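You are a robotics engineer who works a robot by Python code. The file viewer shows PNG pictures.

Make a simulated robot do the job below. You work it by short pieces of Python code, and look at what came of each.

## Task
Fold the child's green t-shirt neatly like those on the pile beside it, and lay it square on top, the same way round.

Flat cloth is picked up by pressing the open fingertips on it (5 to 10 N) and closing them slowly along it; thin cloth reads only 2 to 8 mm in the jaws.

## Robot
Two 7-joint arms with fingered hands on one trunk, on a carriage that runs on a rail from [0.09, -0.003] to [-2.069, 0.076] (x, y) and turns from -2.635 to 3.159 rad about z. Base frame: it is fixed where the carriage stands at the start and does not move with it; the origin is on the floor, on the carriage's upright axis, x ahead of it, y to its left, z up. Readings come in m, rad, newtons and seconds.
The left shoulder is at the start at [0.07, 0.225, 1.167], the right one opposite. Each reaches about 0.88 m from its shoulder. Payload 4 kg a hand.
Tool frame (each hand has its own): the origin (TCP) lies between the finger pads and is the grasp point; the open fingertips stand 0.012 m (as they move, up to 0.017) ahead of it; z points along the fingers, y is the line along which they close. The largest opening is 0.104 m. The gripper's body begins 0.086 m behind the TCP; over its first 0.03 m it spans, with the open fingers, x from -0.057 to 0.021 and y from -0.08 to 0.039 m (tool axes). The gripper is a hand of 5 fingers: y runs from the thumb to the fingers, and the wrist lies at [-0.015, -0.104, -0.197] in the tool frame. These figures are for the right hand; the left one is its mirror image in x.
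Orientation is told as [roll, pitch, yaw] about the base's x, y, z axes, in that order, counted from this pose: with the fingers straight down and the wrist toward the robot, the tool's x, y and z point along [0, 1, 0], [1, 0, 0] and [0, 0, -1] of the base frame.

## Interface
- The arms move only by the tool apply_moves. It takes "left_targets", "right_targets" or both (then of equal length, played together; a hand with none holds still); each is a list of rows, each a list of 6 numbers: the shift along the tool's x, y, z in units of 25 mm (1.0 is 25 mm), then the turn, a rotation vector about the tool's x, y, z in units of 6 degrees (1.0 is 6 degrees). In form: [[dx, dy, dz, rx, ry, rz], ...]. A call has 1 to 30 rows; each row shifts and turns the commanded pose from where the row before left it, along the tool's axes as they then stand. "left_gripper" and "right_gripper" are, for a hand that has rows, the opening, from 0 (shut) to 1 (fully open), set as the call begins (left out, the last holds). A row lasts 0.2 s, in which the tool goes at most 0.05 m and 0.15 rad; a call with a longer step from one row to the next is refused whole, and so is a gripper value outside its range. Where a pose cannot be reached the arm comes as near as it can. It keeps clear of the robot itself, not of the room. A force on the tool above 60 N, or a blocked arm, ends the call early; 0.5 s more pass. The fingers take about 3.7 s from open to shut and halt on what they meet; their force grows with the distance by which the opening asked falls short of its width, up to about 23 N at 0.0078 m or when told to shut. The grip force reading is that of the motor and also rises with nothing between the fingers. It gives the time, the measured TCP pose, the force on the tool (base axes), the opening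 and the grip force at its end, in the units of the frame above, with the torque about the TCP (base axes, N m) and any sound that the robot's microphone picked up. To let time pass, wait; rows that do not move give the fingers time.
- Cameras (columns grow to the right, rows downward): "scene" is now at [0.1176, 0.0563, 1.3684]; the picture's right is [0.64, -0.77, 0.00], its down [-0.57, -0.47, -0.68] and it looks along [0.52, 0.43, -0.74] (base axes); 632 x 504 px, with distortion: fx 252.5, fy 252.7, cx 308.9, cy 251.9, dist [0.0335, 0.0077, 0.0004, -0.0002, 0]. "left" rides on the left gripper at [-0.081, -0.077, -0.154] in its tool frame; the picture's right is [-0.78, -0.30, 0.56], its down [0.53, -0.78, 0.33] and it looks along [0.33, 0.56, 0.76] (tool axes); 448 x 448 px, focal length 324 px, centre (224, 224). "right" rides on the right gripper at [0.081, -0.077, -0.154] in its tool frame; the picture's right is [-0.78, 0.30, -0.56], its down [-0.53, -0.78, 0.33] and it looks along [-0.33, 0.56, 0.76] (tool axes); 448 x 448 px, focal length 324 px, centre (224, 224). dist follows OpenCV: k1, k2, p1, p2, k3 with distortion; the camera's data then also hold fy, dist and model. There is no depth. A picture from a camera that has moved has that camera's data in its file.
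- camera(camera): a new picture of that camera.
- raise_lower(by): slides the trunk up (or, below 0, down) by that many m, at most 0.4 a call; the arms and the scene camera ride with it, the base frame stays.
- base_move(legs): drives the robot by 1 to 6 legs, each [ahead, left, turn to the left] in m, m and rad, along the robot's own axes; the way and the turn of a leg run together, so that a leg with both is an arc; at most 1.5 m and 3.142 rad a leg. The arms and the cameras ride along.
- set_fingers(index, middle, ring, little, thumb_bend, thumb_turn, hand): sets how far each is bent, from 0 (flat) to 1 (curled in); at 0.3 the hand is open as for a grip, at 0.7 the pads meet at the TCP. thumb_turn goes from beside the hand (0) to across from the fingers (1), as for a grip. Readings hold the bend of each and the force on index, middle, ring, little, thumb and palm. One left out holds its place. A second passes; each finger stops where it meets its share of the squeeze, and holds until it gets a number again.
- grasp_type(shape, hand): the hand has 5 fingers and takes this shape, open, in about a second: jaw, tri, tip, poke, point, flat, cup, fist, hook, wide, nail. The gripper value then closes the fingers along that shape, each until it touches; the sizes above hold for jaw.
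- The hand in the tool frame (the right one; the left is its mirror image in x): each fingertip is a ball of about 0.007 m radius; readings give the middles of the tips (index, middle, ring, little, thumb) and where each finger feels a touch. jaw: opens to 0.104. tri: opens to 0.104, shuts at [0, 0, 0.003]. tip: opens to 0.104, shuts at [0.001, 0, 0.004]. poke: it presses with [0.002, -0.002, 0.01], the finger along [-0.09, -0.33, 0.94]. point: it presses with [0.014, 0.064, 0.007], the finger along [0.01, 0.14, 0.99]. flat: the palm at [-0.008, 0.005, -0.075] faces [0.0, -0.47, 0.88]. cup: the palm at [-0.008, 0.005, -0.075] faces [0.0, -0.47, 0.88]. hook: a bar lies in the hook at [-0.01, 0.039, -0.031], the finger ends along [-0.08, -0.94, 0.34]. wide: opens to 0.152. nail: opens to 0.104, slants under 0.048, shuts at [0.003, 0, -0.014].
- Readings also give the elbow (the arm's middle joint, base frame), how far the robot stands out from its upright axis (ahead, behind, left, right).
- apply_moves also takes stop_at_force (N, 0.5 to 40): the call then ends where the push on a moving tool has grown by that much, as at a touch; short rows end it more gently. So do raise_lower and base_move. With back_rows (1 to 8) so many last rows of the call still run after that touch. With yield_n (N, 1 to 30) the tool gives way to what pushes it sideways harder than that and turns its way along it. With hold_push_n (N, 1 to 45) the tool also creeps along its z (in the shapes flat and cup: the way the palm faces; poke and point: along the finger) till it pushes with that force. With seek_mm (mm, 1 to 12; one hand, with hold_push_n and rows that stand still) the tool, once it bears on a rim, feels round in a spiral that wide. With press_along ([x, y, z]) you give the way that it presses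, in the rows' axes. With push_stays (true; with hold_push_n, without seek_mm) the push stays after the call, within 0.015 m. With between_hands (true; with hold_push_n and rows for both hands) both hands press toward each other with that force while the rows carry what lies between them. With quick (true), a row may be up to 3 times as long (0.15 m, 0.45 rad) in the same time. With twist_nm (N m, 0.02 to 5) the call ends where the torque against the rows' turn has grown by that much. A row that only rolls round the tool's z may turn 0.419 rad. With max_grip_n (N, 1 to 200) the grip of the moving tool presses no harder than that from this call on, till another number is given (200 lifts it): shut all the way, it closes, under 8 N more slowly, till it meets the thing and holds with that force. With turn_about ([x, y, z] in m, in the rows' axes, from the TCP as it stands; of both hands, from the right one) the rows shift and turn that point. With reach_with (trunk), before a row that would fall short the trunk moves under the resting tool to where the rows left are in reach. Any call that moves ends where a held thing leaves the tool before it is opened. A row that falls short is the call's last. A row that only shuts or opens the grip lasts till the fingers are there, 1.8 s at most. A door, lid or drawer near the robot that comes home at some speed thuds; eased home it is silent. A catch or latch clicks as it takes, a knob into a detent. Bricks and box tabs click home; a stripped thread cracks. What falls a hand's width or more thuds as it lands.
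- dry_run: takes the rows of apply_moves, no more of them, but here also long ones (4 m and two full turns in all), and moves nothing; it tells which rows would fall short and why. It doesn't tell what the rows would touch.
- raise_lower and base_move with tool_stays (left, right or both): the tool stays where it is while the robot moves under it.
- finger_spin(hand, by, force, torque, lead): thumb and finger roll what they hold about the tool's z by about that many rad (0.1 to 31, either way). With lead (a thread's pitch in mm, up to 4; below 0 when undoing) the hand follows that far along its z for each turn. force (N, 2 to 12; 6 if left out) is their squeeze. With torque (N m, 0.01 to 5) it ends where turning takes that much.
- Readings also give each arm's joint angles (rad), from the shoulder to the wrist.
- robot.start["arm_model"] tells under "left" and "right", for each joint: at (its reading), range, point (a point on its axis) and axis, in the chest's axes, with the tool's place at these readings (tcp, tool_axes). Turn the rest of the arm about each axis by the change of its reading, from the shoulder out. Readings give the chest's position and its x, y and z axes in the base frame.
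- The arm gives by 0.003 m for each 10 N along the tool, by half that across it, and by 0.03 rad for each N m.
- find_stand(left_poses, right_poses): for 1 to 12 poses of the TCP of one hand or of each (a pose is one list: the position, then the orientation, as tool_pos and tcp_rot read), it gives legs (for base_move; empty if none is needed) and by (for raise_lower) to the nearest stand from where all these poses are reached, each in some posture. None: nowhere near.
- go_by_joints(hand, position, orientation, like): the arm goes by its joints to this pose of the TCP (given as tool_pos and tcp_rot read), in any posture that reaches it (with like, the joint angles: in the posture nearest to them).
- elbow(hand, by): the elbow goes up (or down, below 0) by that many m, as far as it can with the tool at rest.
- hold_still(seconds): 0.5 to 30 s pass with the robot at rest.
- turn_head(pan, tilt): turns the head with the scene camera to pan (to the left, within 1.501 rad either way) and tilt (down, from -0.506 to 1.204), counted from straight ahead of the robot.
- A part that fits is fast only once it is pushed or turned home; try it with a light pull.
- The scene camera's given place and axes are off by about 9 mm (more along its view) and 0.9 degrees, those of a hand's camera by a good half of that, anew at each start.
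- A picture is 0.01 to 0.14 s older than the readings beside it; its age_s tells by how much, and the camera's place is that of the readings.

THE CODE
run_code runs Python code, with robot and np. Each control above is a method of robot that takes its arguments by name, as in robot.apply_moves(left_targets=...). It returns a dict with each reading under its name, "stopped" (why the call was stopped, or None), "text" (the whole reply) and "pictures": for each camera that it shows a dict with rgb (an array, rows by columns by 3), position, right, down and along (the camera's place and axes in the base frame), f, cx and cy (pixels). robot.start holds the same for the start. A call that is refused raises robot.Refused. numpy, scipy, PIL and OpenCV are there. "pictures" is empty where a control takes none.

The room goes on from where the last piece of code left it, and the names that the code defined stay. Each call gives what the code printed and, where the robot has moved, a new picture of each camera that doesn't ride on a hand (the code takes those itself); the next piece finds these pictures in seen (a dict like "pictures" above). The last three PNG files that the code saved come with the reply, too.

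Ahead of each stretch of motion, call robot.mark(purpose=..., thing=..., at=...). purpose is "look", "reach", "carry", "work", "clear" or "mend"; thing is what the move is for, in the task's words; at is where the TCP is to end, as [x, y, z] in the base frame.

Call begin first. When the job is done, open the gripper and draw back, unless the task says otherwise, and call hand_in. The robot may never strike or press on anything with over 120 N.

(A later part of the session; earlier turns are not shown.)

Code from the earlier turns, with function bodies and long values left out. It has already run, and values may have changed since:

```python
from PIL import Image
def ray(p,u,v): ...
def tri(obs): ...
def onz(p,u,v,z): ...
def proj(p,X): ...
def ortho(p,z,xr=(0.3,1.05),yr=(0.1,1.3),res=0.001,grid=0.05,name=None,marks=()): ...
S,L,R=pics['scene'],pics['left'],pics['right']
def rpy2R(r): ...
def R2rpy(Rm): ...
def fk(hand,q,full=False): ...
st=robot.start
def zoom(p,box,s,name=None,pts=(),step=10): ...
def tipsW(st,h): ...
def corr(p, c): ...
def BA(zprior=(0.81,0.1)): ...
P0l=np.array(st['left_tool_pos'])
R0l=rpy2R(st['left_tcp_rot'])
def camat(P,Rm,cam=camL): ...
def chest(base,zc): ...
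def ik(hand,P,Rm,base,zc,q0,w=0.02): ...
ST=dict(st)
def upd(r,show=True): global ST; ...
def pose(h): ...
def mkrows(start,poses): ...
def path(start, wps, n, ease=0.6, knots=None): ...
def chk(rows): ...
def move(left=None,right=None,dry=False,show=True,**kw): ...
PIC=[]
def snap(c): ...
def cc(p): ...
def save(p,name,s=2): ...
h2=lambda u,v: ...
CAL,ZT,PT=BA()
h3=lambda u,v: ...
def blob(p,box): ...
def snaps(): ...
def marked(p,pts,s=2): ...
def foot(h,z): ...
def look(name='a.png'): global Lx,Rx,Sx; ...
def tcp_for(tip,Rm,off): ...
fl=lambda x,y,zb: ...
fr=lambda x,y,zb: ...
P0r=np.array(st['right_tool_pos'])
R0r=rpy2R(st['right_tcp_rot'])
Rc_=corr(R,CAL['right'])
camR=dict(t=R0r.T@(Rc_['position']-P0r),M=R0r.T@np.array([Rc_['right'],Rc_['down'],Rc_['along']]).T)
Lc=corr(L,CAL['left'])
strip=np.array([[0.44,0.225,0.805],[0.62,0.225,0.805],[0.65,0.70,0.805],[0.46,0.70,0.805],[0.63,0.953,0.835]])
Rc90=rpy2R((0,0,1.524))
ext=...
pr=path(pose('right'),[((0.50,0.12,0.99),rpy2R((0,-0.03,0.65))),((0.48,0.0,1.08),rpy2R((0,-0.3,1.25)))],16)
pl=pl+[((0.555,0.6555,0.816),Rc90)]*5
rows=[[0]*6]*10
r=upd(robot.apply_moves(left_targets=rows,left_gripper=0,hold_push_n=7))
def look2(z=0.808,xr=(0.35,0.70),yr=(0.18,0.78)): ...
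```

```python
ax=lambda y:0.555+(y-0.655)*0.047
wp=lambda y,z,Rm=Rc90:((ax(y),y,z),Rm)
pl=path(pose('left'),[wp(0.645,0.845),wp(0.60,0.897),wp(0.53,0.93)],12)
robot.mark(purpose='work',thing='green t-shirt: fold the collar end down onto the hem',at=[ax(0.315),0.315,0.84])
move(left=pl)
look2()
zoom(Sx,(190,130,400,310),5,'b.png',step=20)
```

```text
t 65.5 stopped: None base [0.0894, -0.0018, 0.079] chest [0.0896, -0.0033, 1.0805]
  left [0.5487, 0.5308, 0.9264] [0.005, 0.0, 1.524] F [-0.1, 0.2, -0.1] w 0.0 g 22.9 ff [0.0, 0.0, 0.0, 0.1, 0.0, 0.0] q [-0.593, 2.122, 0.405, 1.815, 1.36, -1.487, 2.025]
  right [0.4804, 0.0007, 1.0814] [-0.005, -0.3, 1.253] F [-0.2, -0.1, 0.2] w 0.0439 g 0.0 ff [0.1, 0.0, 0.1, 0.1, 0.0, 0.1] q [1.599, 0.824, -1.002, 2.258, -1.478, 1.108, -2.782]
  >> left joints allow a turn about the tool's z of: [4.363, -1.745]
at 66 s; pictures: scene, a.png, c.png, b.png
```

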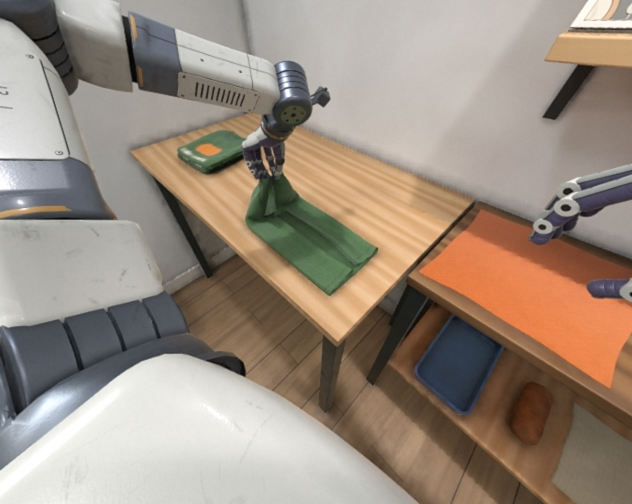

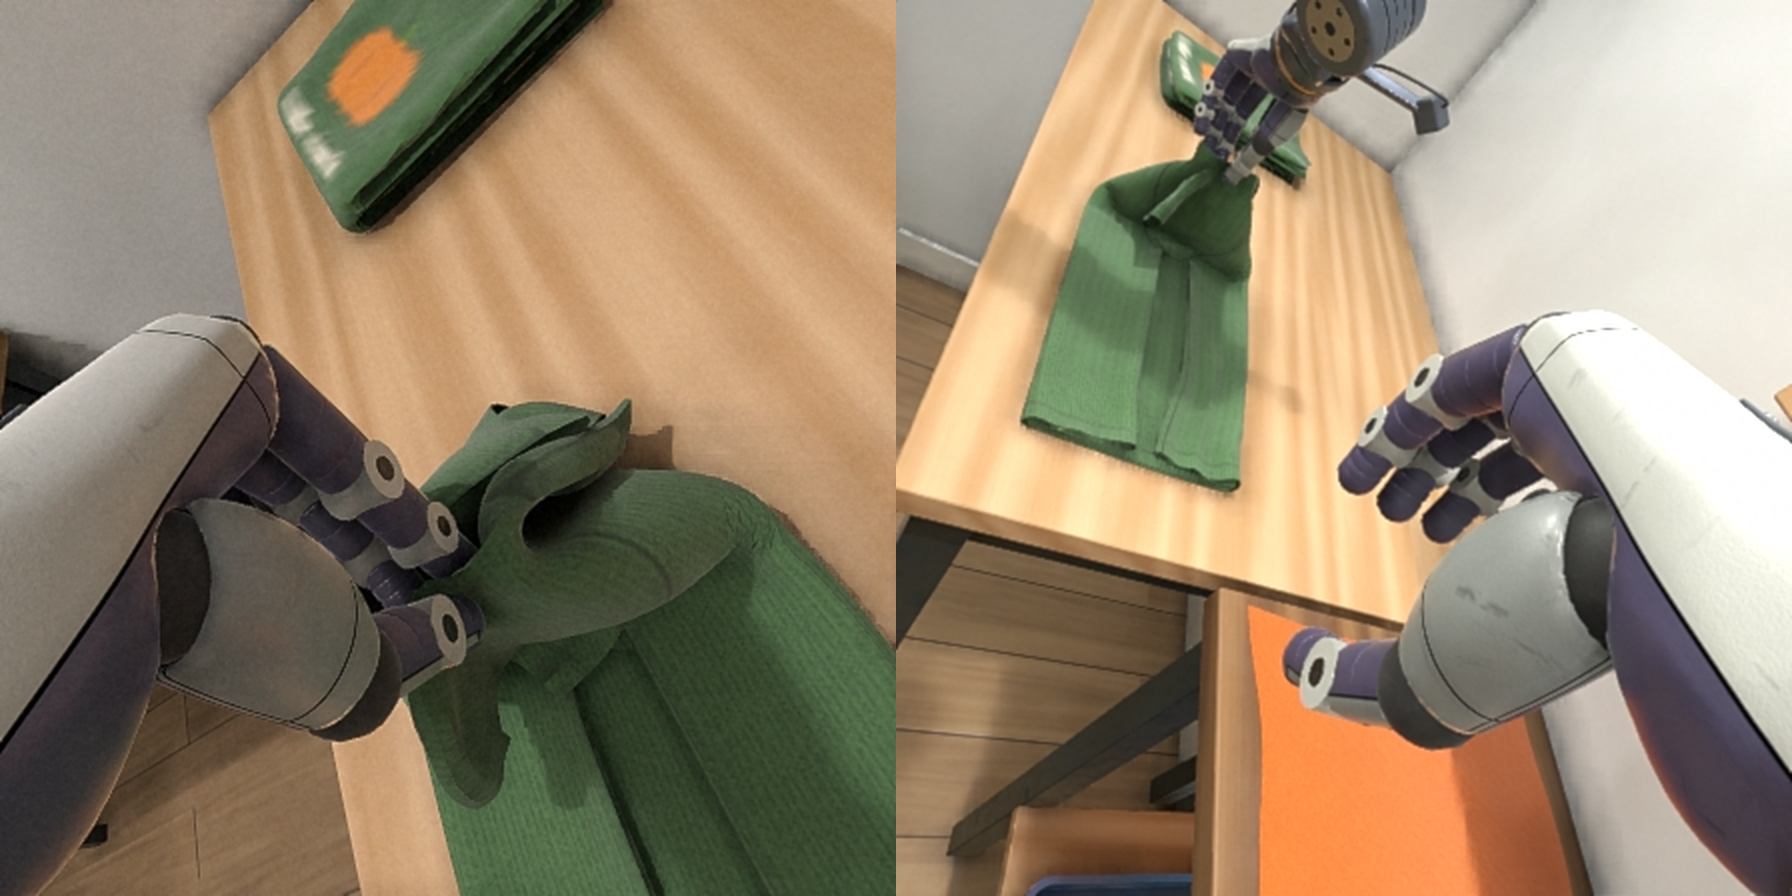

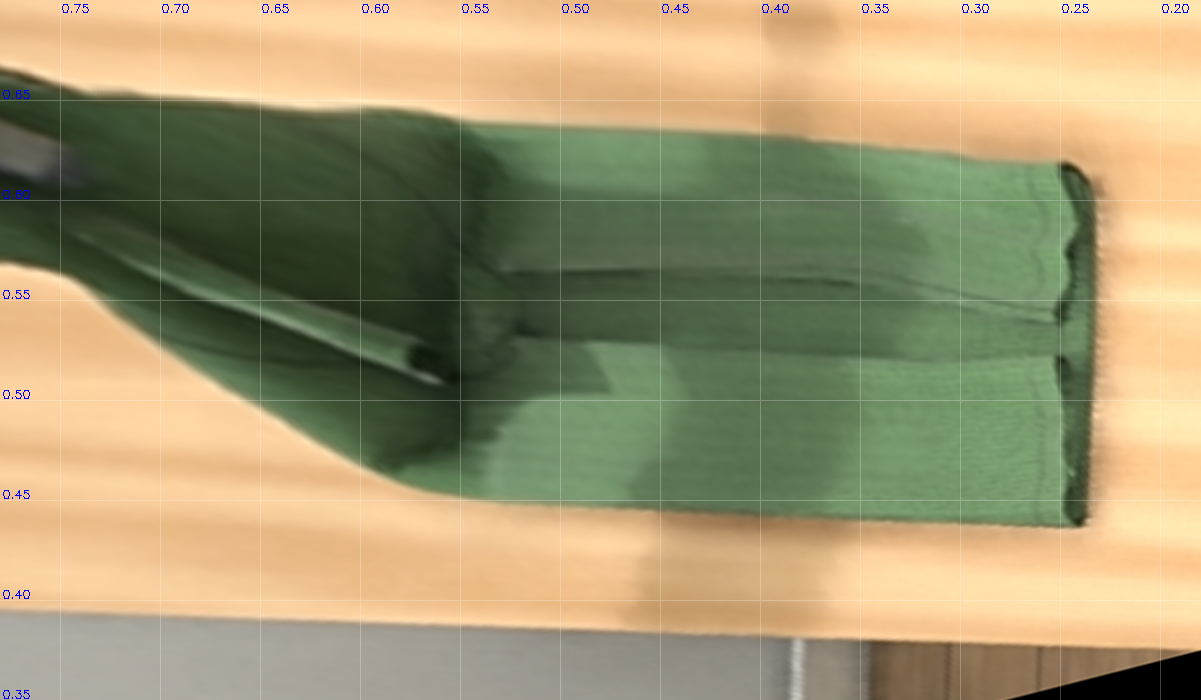

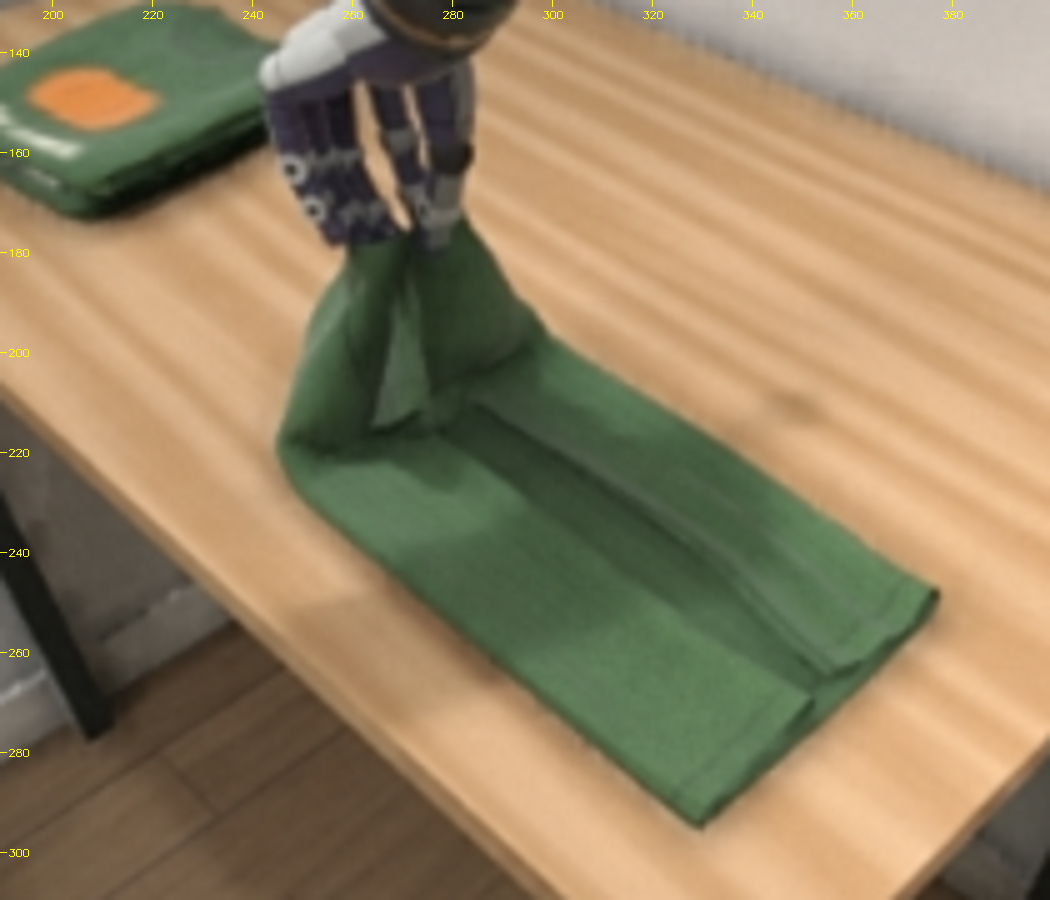

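```python
pl=path(pose('left'),[wp(0.46,0.925),wp(0.39,0.897),wp(0.34,0.862),wp(0.312,0.840)],16)
move(left=pl)
look2(0.815)
zoom(Sx,(230,170,400,310),6,'b.png',step=20)
```

```text
t 69.8 stopped: None base [0.0894, -0.0018, 0.079] chest [0.0897, -0.0034, 1.081]
  left [0.5393, 0.3125, 0.8398] [-0.002, 0.003, 1.525] F [0.1, 0.6, 0.3] w 0.0 g 23.4 ff [0.1, 0.0, 0.0, 0.1, 0.1, 0.0] q [-1.002, 2.529, 0.709, 2.042, 1.496, -1.51, 2.709]
  right [0.4805, 0.0007, 1.0813] [-0.005, -0.3, 1.253] F [-0.5, -0.1, 0.1] w 0.0439 g 0.2 ff [0.1, 0.0, 0.0, 0.1, 0.0, 0.0] q [1.597, 0.824, -1.004, 2.258, -1.48, 1.108, -2.782]
  >> left joints allow a turn about the tool's z of: [2.094, -0.524]
at 71 s; pictures: scene, a.png, c.png, b.png
```

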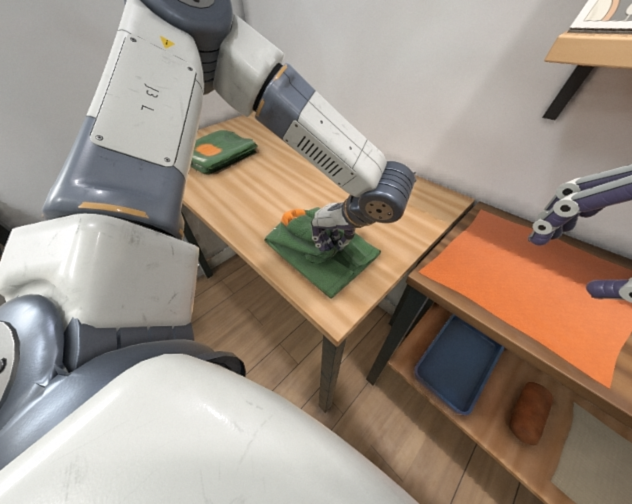

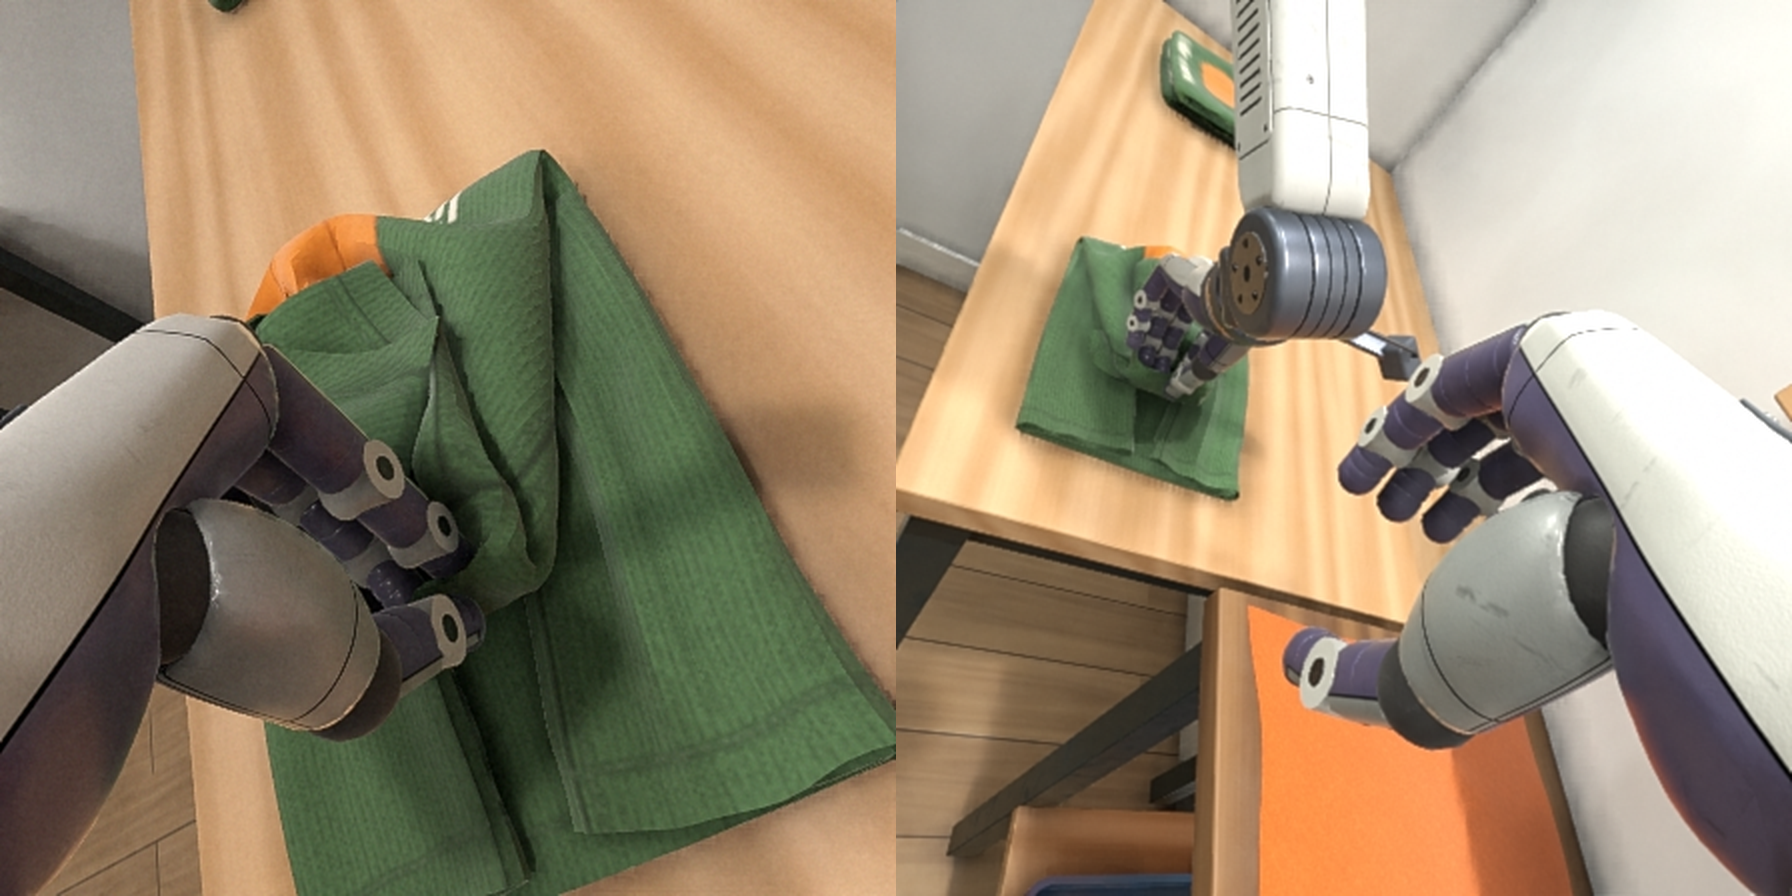

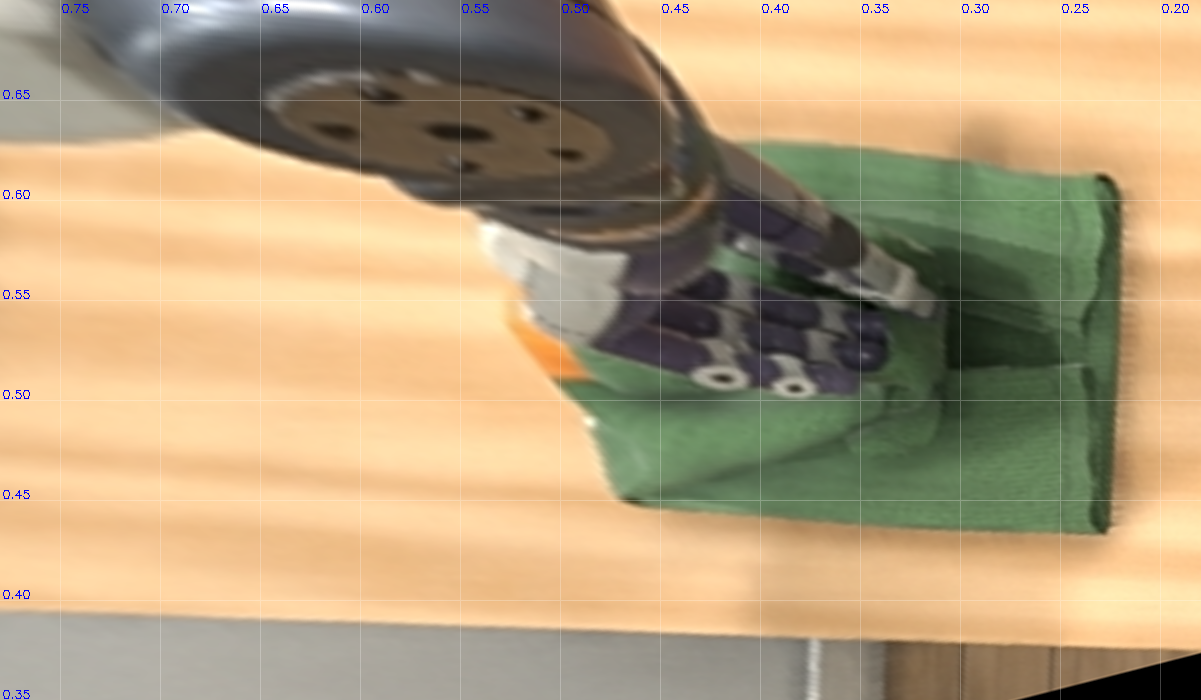

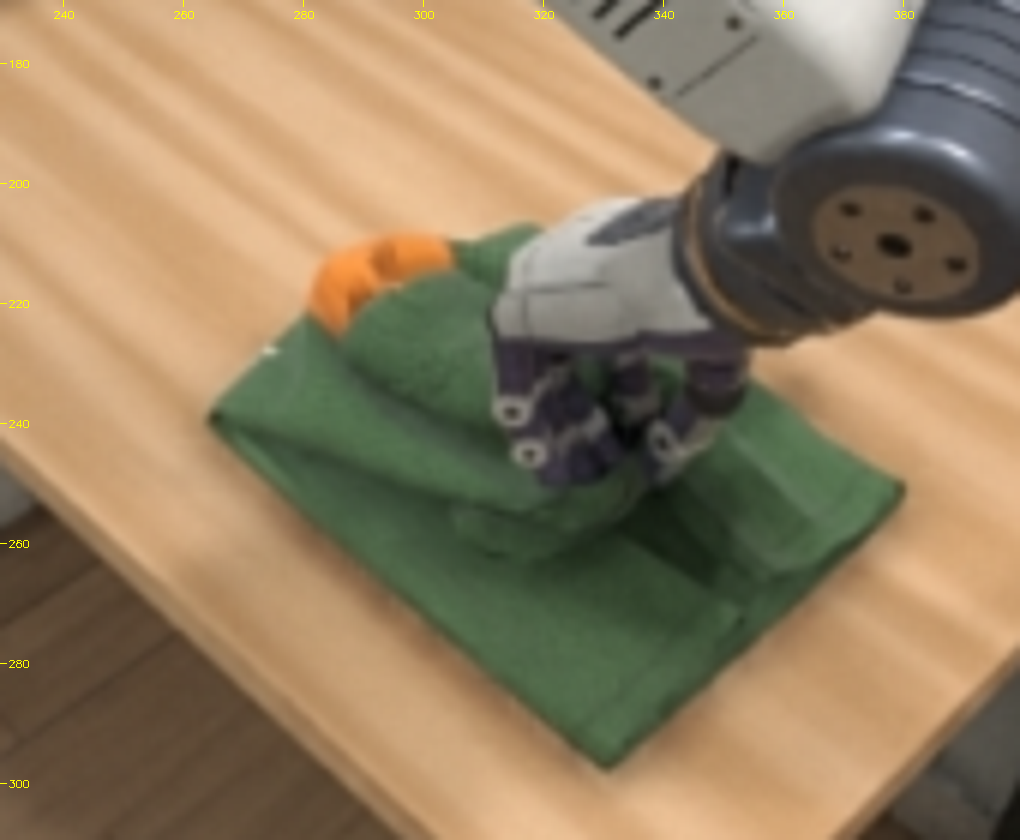

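```python
def enh(p,box,s,name,g=0.7):
    q=dict(p);a=p['rgb'].astype(float)/255;q['rgb']=(np.clip(a*1.35,0,1)**g*255).astype(np.uint8) if g else p['rgb']
    u0,v0,u1,v1=box
    a=zoom(p,box,s,None,step=20).astype(float)
    lo,hi=np.percentile(a[...,1],1),np.percentile(a[...,1],80)
    a=np.clip((a-lo*0.6)/(hi*1.25-lo*0.6),0,1)**0.8
    Image.fromarray((a*255).astype(np.uint8)).save(name)
enh(Lx,(110,60,330,330),5,'a.png')
enh(PIC[-5],(190,185,400,420),5,'b.png')
```

```text
at 71 s; pictures: a.png, b.png
```

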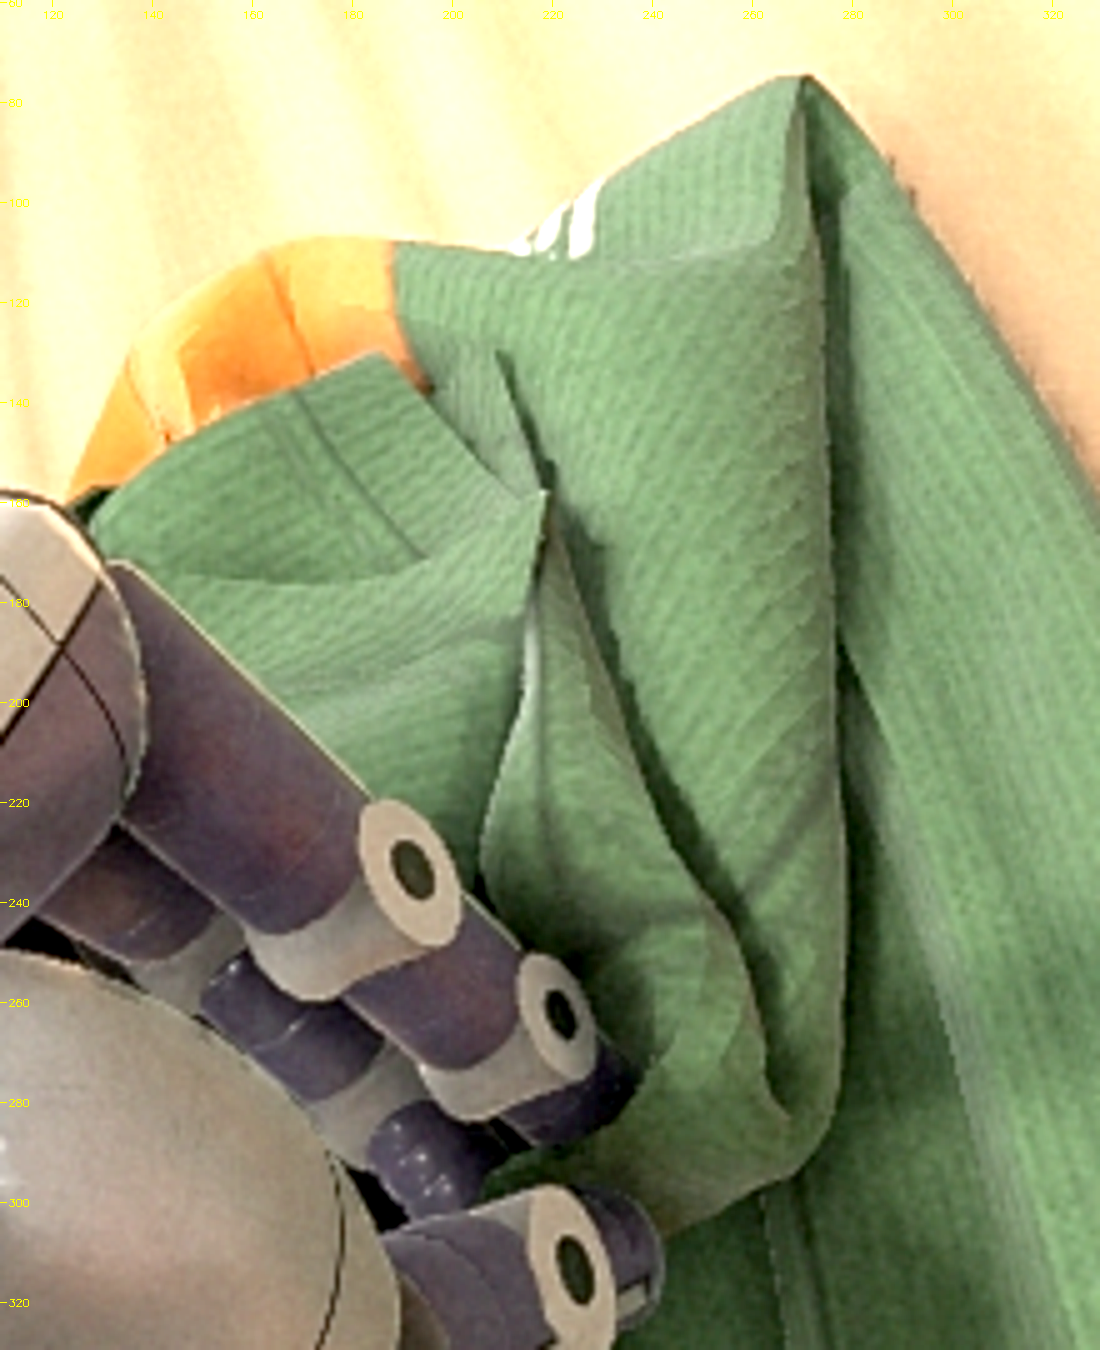

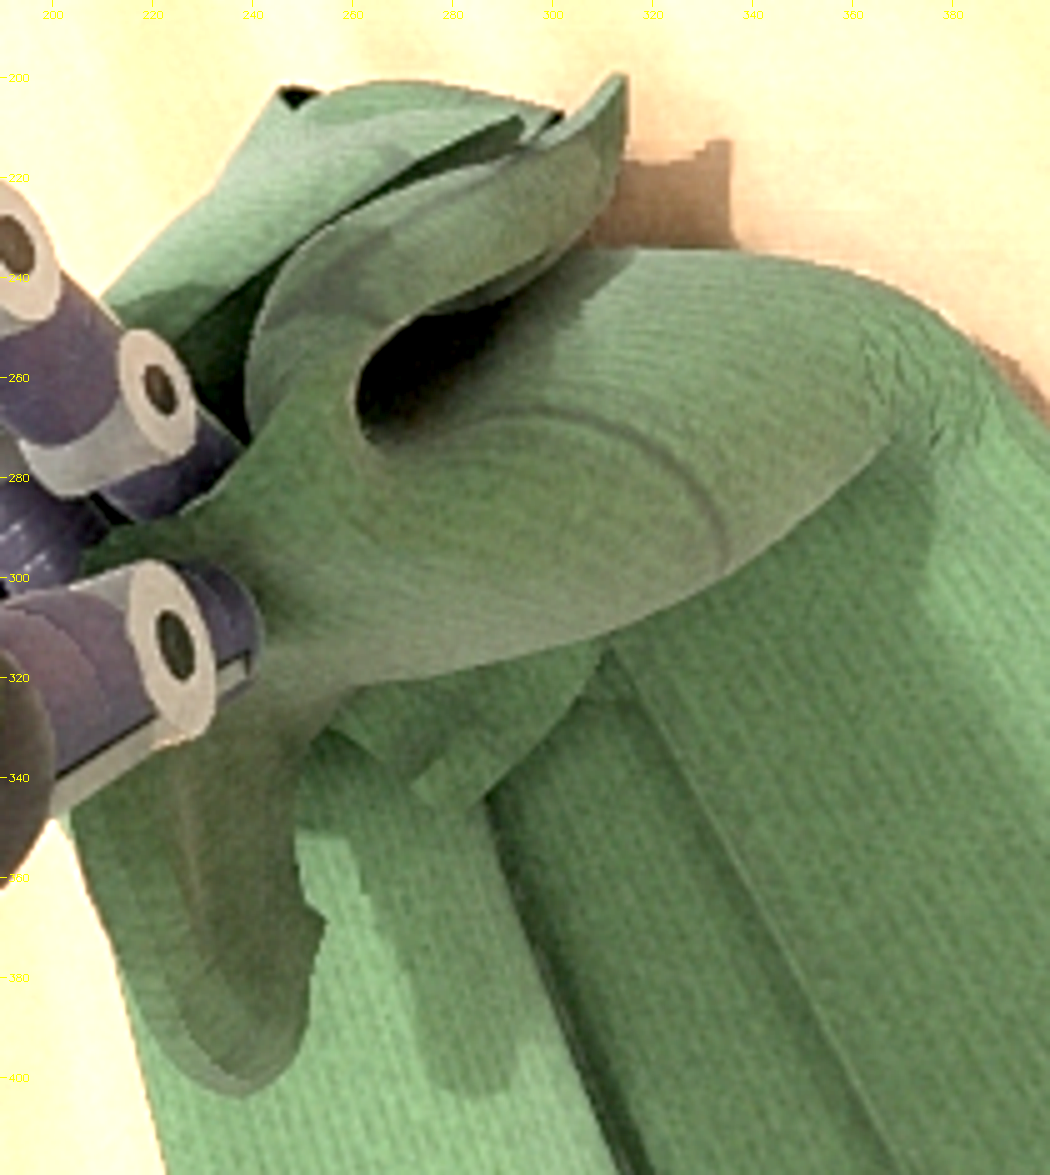

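```python
Pl,Rl=pose('left')
Rv=rpy2R((0,0,0.75))
print(proj(camat((0.47,0.42,0.94),Rv),[[0.52,0.40,0.84],[0.575,0.39,0.84],[0.54,0.31,0.82],[0.44,0.23,0.81],[0.63,0.47,0.81]]).round())
pl=[(Pl,Rl)]*4+path((Pl,Rl),[(Pl+[0,0.0,0.035],Rl),((0.52,0.34,0.925),rpy2R((0,0,1.25))),((0.47,0.42,0.94),Rv)],14)
r=move(left=pl,dry=True)
robot.mark(purpose='mend',thing='green t-shirt: let the sleeves go, to spread the collar',at=list(pl[-1][0]))
if 'every row is in reach' in r['text']:
    move(left=pl,left_gripper=0.35)
    look2(0.82,yr=(0.18,0.58))
    zoom(Sx,(230,170,400,310),6,'b.png',step=20)
```

```text
[[327. 255.]
 [357. 193.]
 [472. 262.]
 [637. 493.]
 [299. 151.]]
[(np.float64(0.0185), np.float64(0.084))]
every row is in reach
left fingertips at the last pose, as now bent (base frame): [[0.473, 0.415, 0.937], [0.46, 0.427, 0.937], [0.451, 0.44, 0.94], [0.441, 0.452, 0.952], [0.458, 0.409, 0.938]]
t 75.9 stopped: None base [0.0894, -0.0018, 0.079] chest [0.0895, -0.003, 1.0806]
  left [0.47, 0.4203, 0.9404] [0.0, -0.002, 0.749] F [0.0, 0.1, 0.2] w 0.0361 g 0.0 ff [0.0, 0.1, 0.1, 0.1, 0.0, 0.1] q [-0.262, 1.618, 0.466, 2.388, 1.105, -1.621, 1.463]
  right [0.4803, 0.001, 1.0815] [-0.005, -0.3, 1.251] F [-0.3, -0.2, 0.0] w 0.0439 g 0.1 ff [0.0, 0.1, 0.1, 0.0, 0.0, 0.0] q [1.599, 0.826, -1.002, 2.258, -1.478, 1.108, -2.782]
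  >> left joints allow a turn about the tool's z of: [4.189, -1.92]
at 76 s; pictures: scene, a.png, c.png, b.png
```

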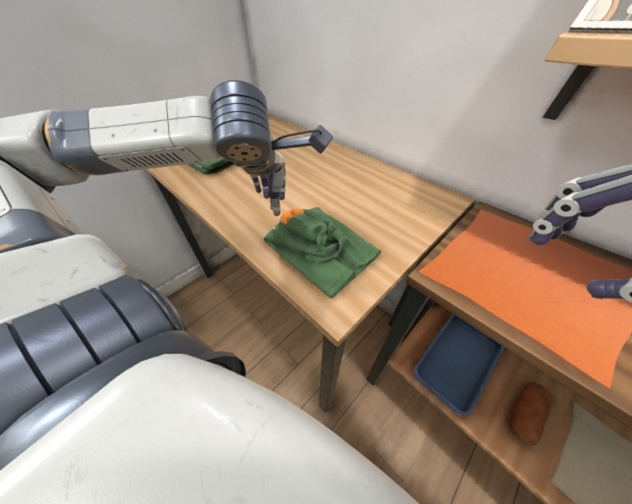

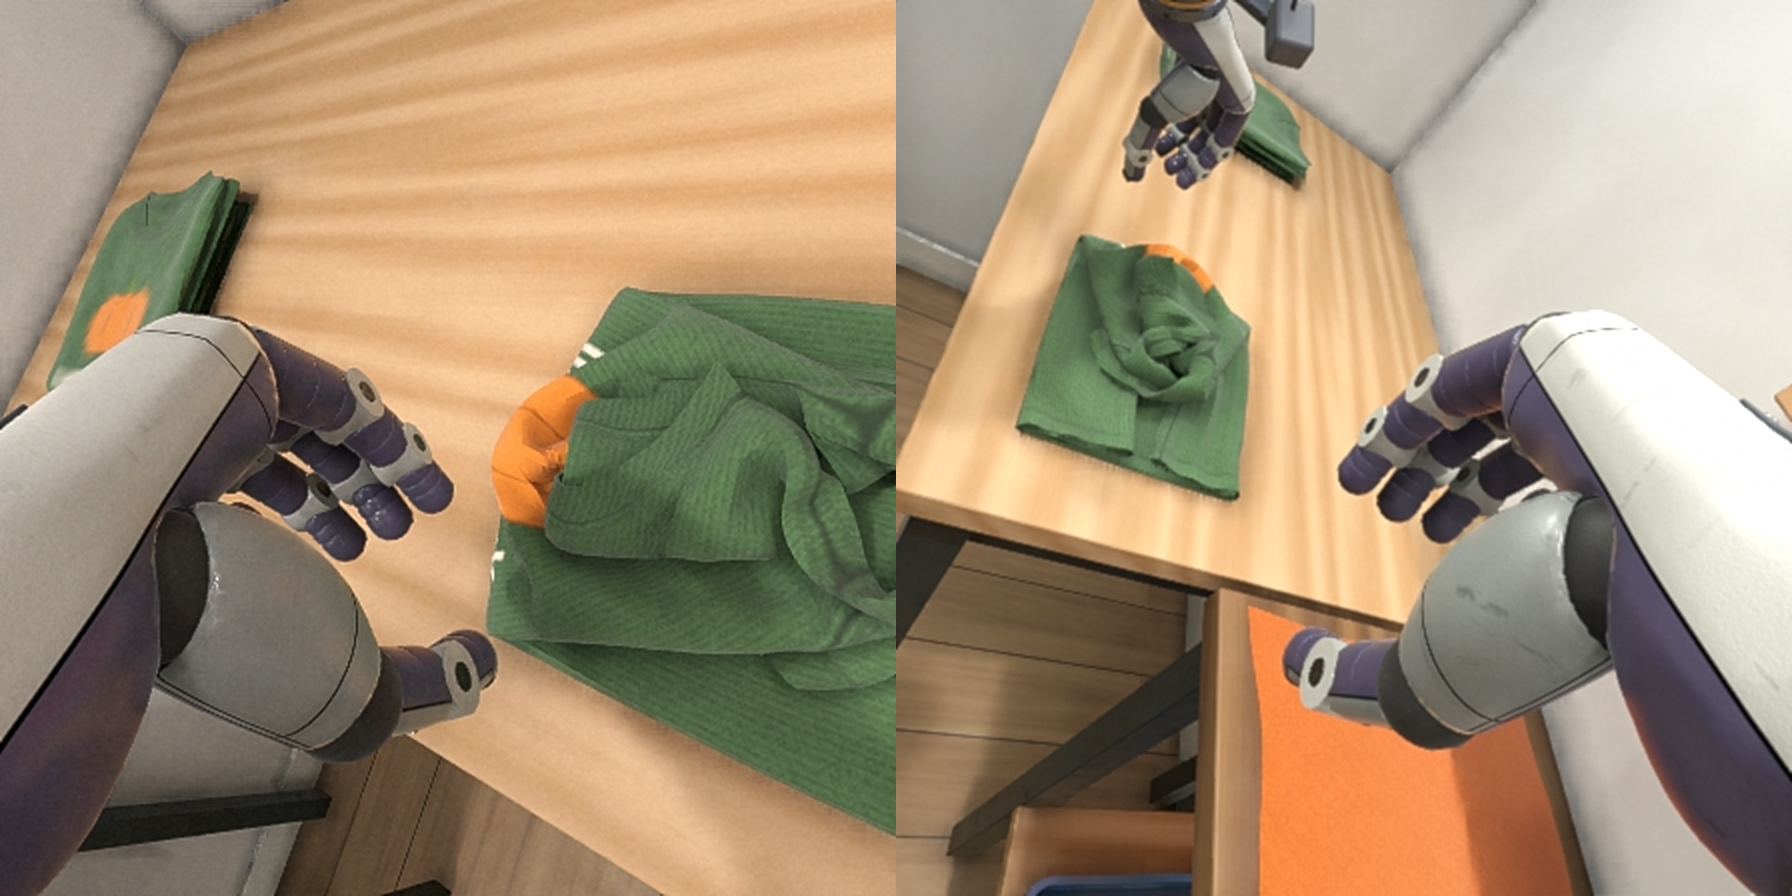

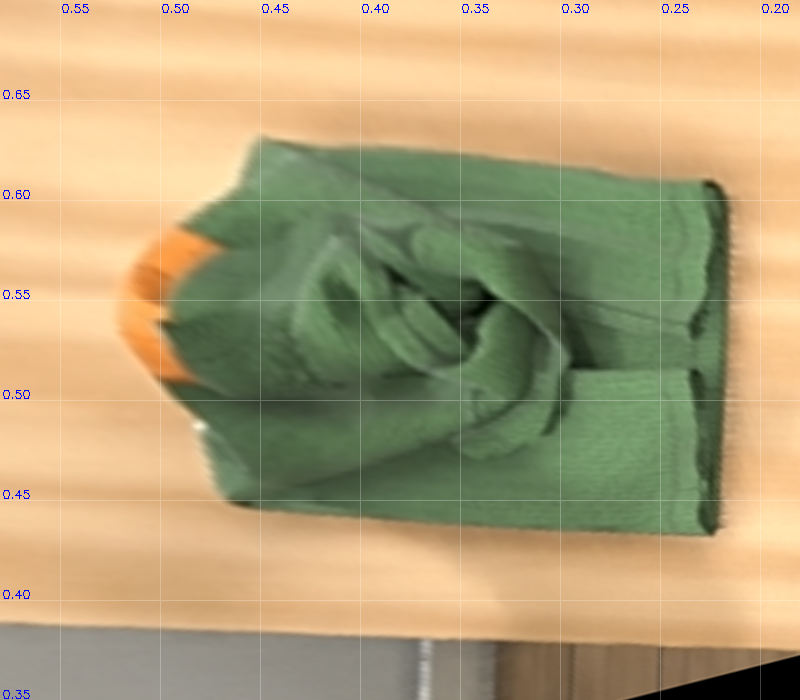

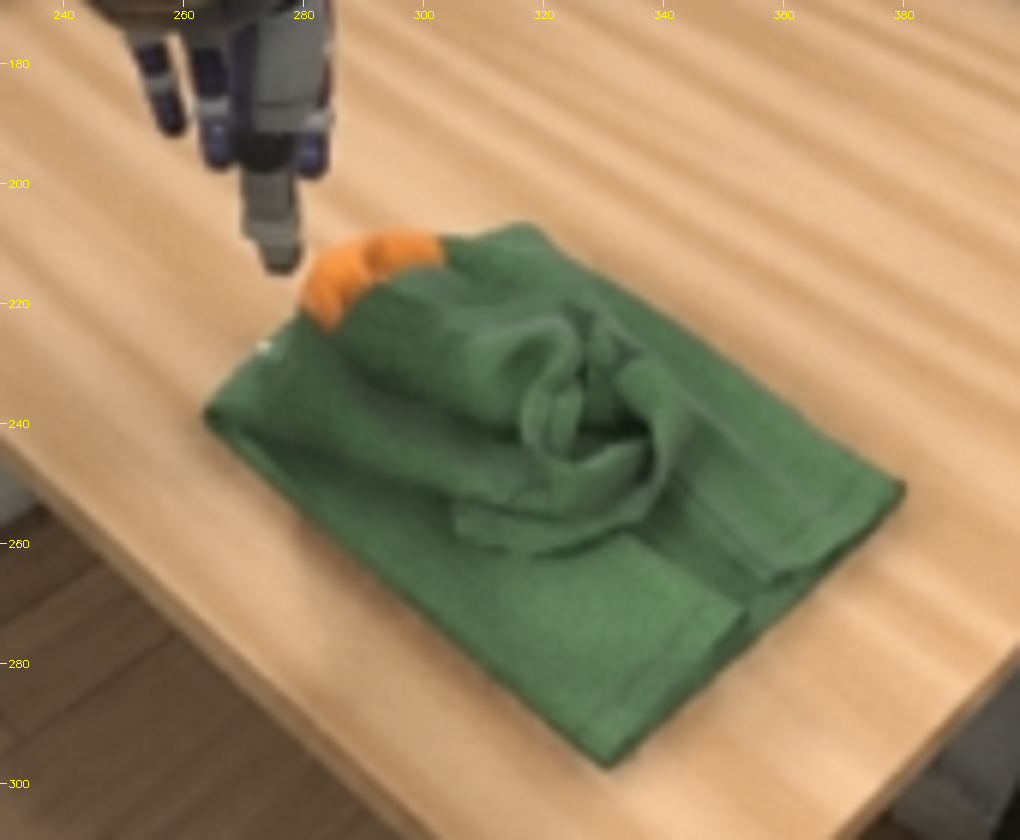

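```python
S5,L5,R5=Sx,Lx,Rx
Lhold=PIC[-5];Lmid=PIC[-8]
def enh(p,box,s,name,lo=25,hi=170,pts=()):
    q=dict(p);a=p['rgb'].astype(float)
    a=np.clip((a-lo)/(hi-lo),0,1)*255
    q['rgb']=a.astype(np.uint8)
    return zoom(q,box,s,name,pts,step=20)
enh(L5,(230,130,448,360),6,'a.png',20,160)
enh(R5,(50,105,190,255),8,'b.png',30,200)
# average several pictures for less grain
def snapavg(c,n=6):
    ps=[robot.camera(camera=c)['pictures'][c] for i in range(n)]
    p=dict(ps[0]);p['rgb']=np.mean([x['rgb'].astype(float) for x in ps],0).round().astype(np.uint8);p['cam']=c;p['st']=dict(ST);return p
```

```text
at 76 s; pictures: a.png, b.png
```

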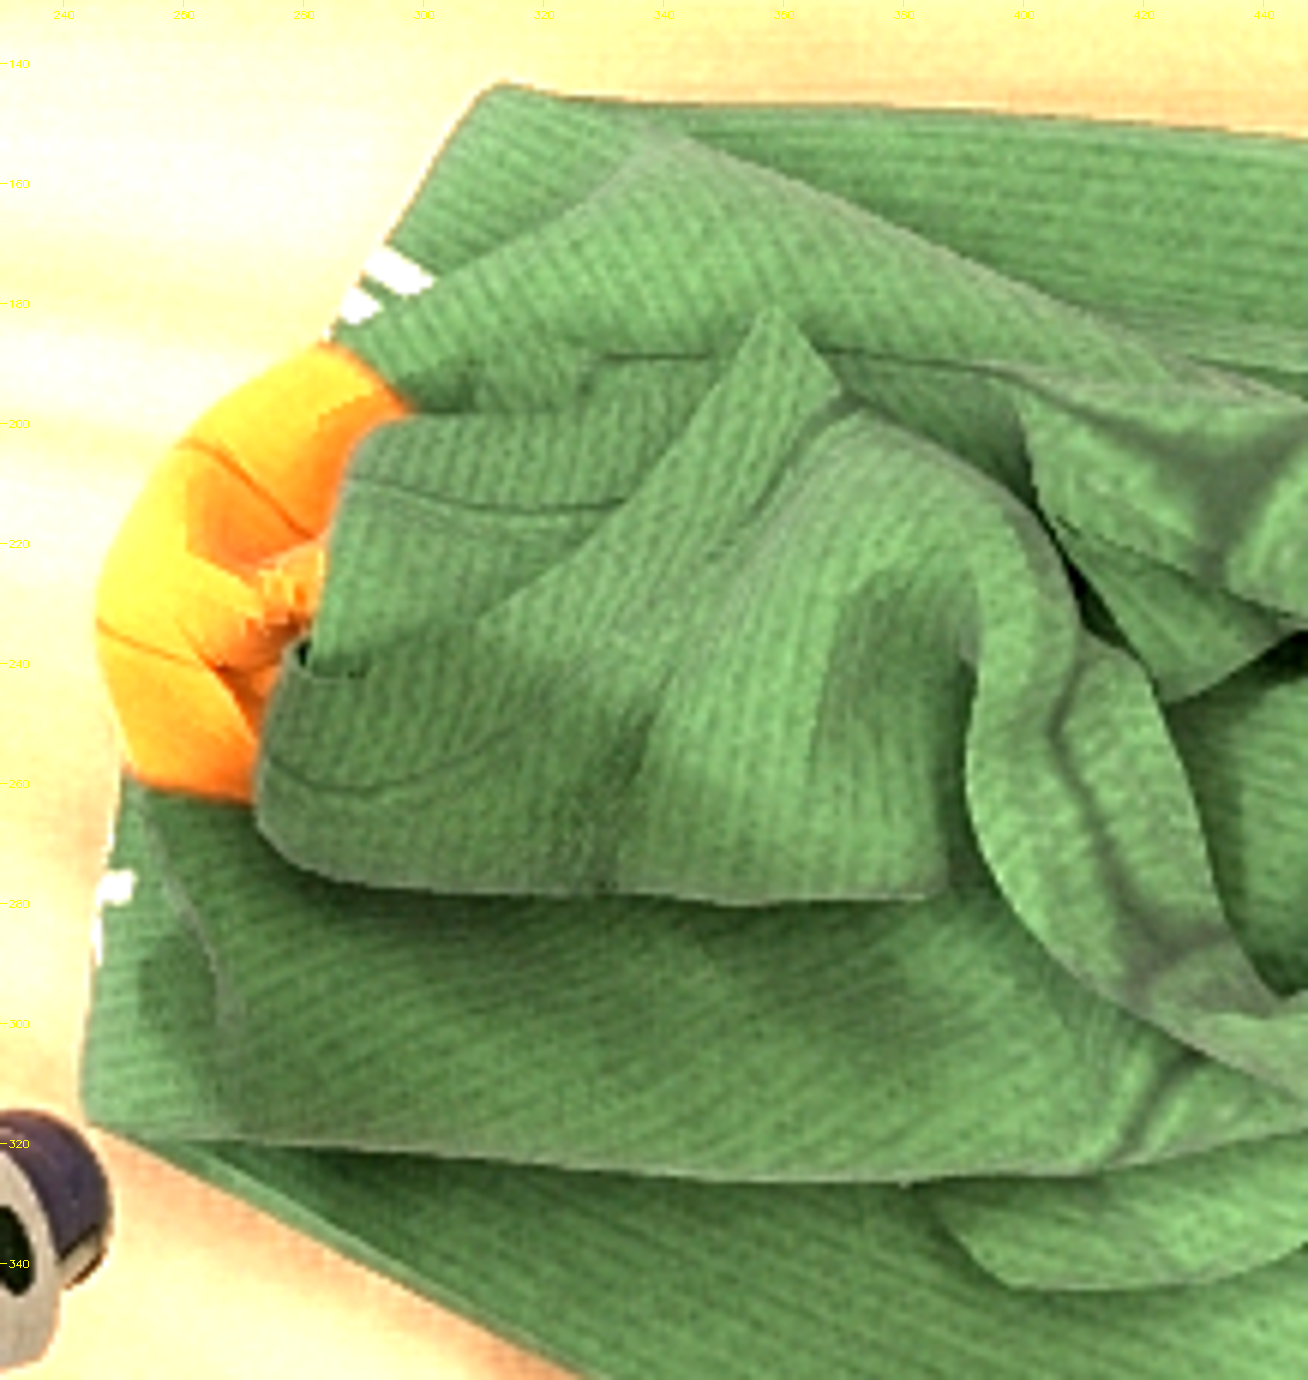

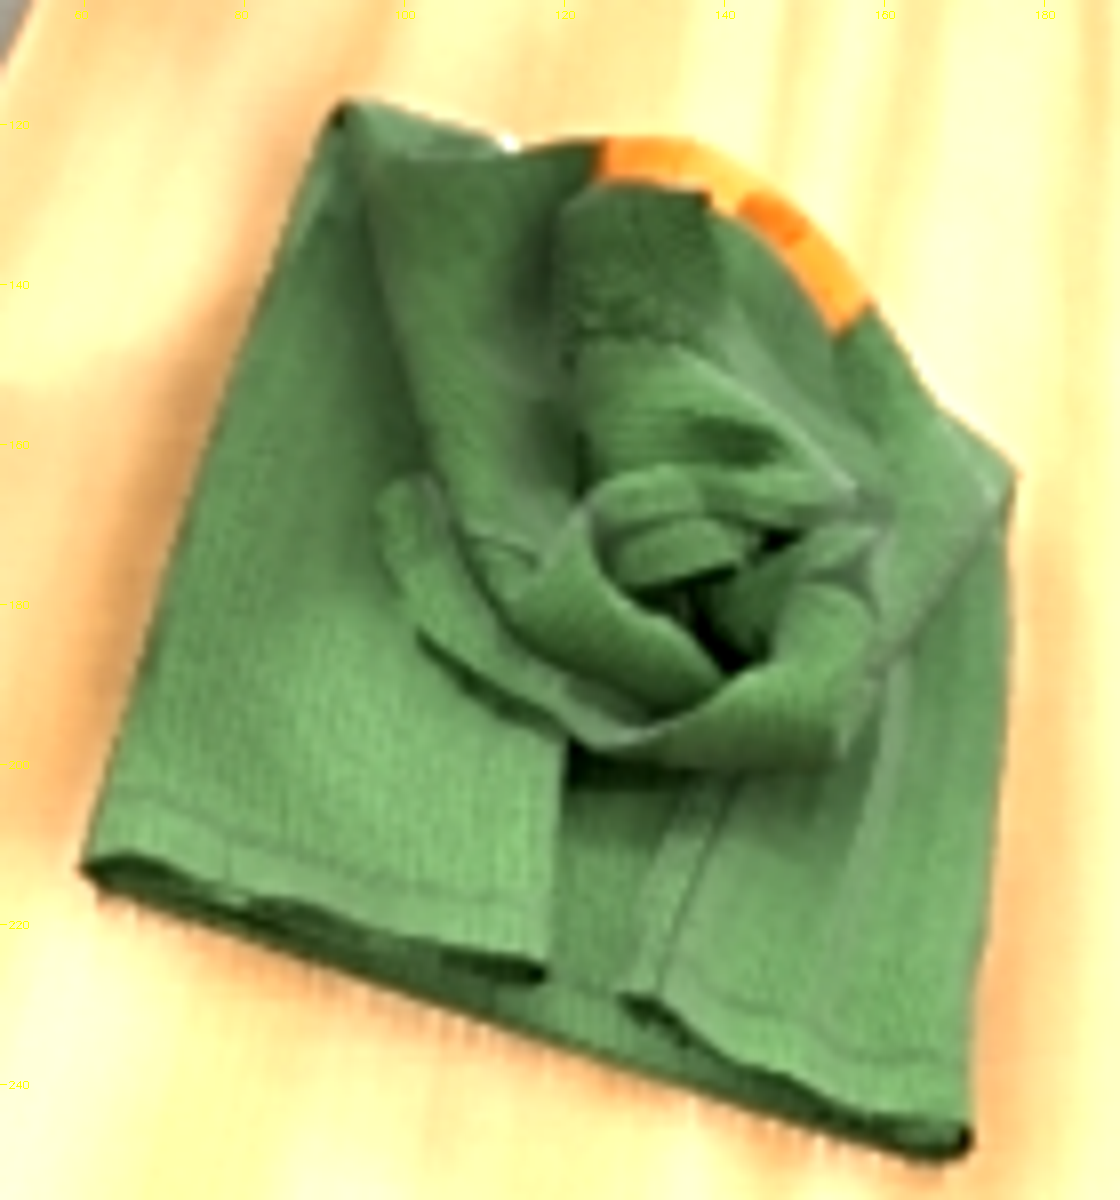

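```python
c5,cr5,cs5,ch=cc(L5),cc(R5),cc(S5),cc(Lhold)
for nm,a,b in [('T1',(358,181),(218,158)),('T2',(326,190),(209,130)),('collar corner',(295,199),(184,131)),('far fold corner',(312,144),(270,74.5)),('pumpkin edge',(285,187),(188,108))]:
    X,e=tri([(c5,*a),(ch,*b)]);print(nm,X,np.round(e,4),'R',proj(cr5,X).round(1),'S',proj(cs5,X).round(1))
pts=[onz(c5,358,181,z) for z in np.arange(0.82,0.871,0.01)];print(np.array(pts))
enh(R5,(90,115,180,205),12,'a.png',30,200,pts=[proj(cr5,X) for X in pts])
enh(S5,(270,200,360,275),12,'b.png',30,180,pts=[proj(cs5,X) for X in pts])
```

```text
T1 [0.5779 0.3862 0.8494] [0.004 0.004] R [162.3 164. ] S [322.  217.8]
T2 [0.5763 0.4174 0.8404] [0.0012 0.0012] R [159.1 155.9] S [312.6 215.5]
collar corner [0.5612 0.4386 0.8422] [0.003 0.003] R [152.6 145. ] S [302.8 214.1]
far fold corner [0.6349 0.455  0.8141] [0.0009 0.0009] R [176.7 164.1] S [316.9 207.1]
pumpkin edge [0.5721 0.452  0.8442] [0.0016 0.0016] R [158.  142.5] S [302.  209.4]
[[0.5949 0.3991 0.82  ]
 [0.5903 0.3958 0.83  ]
 [0.5856 0.3925 0.84  ]
 [0.581  0.3892 0.85  ]
 [0.5763 0.3858 0.86  ]
 [0.5717 0.3825 0.87  ]]
at 76 s; pictures: a.png, b.png
```

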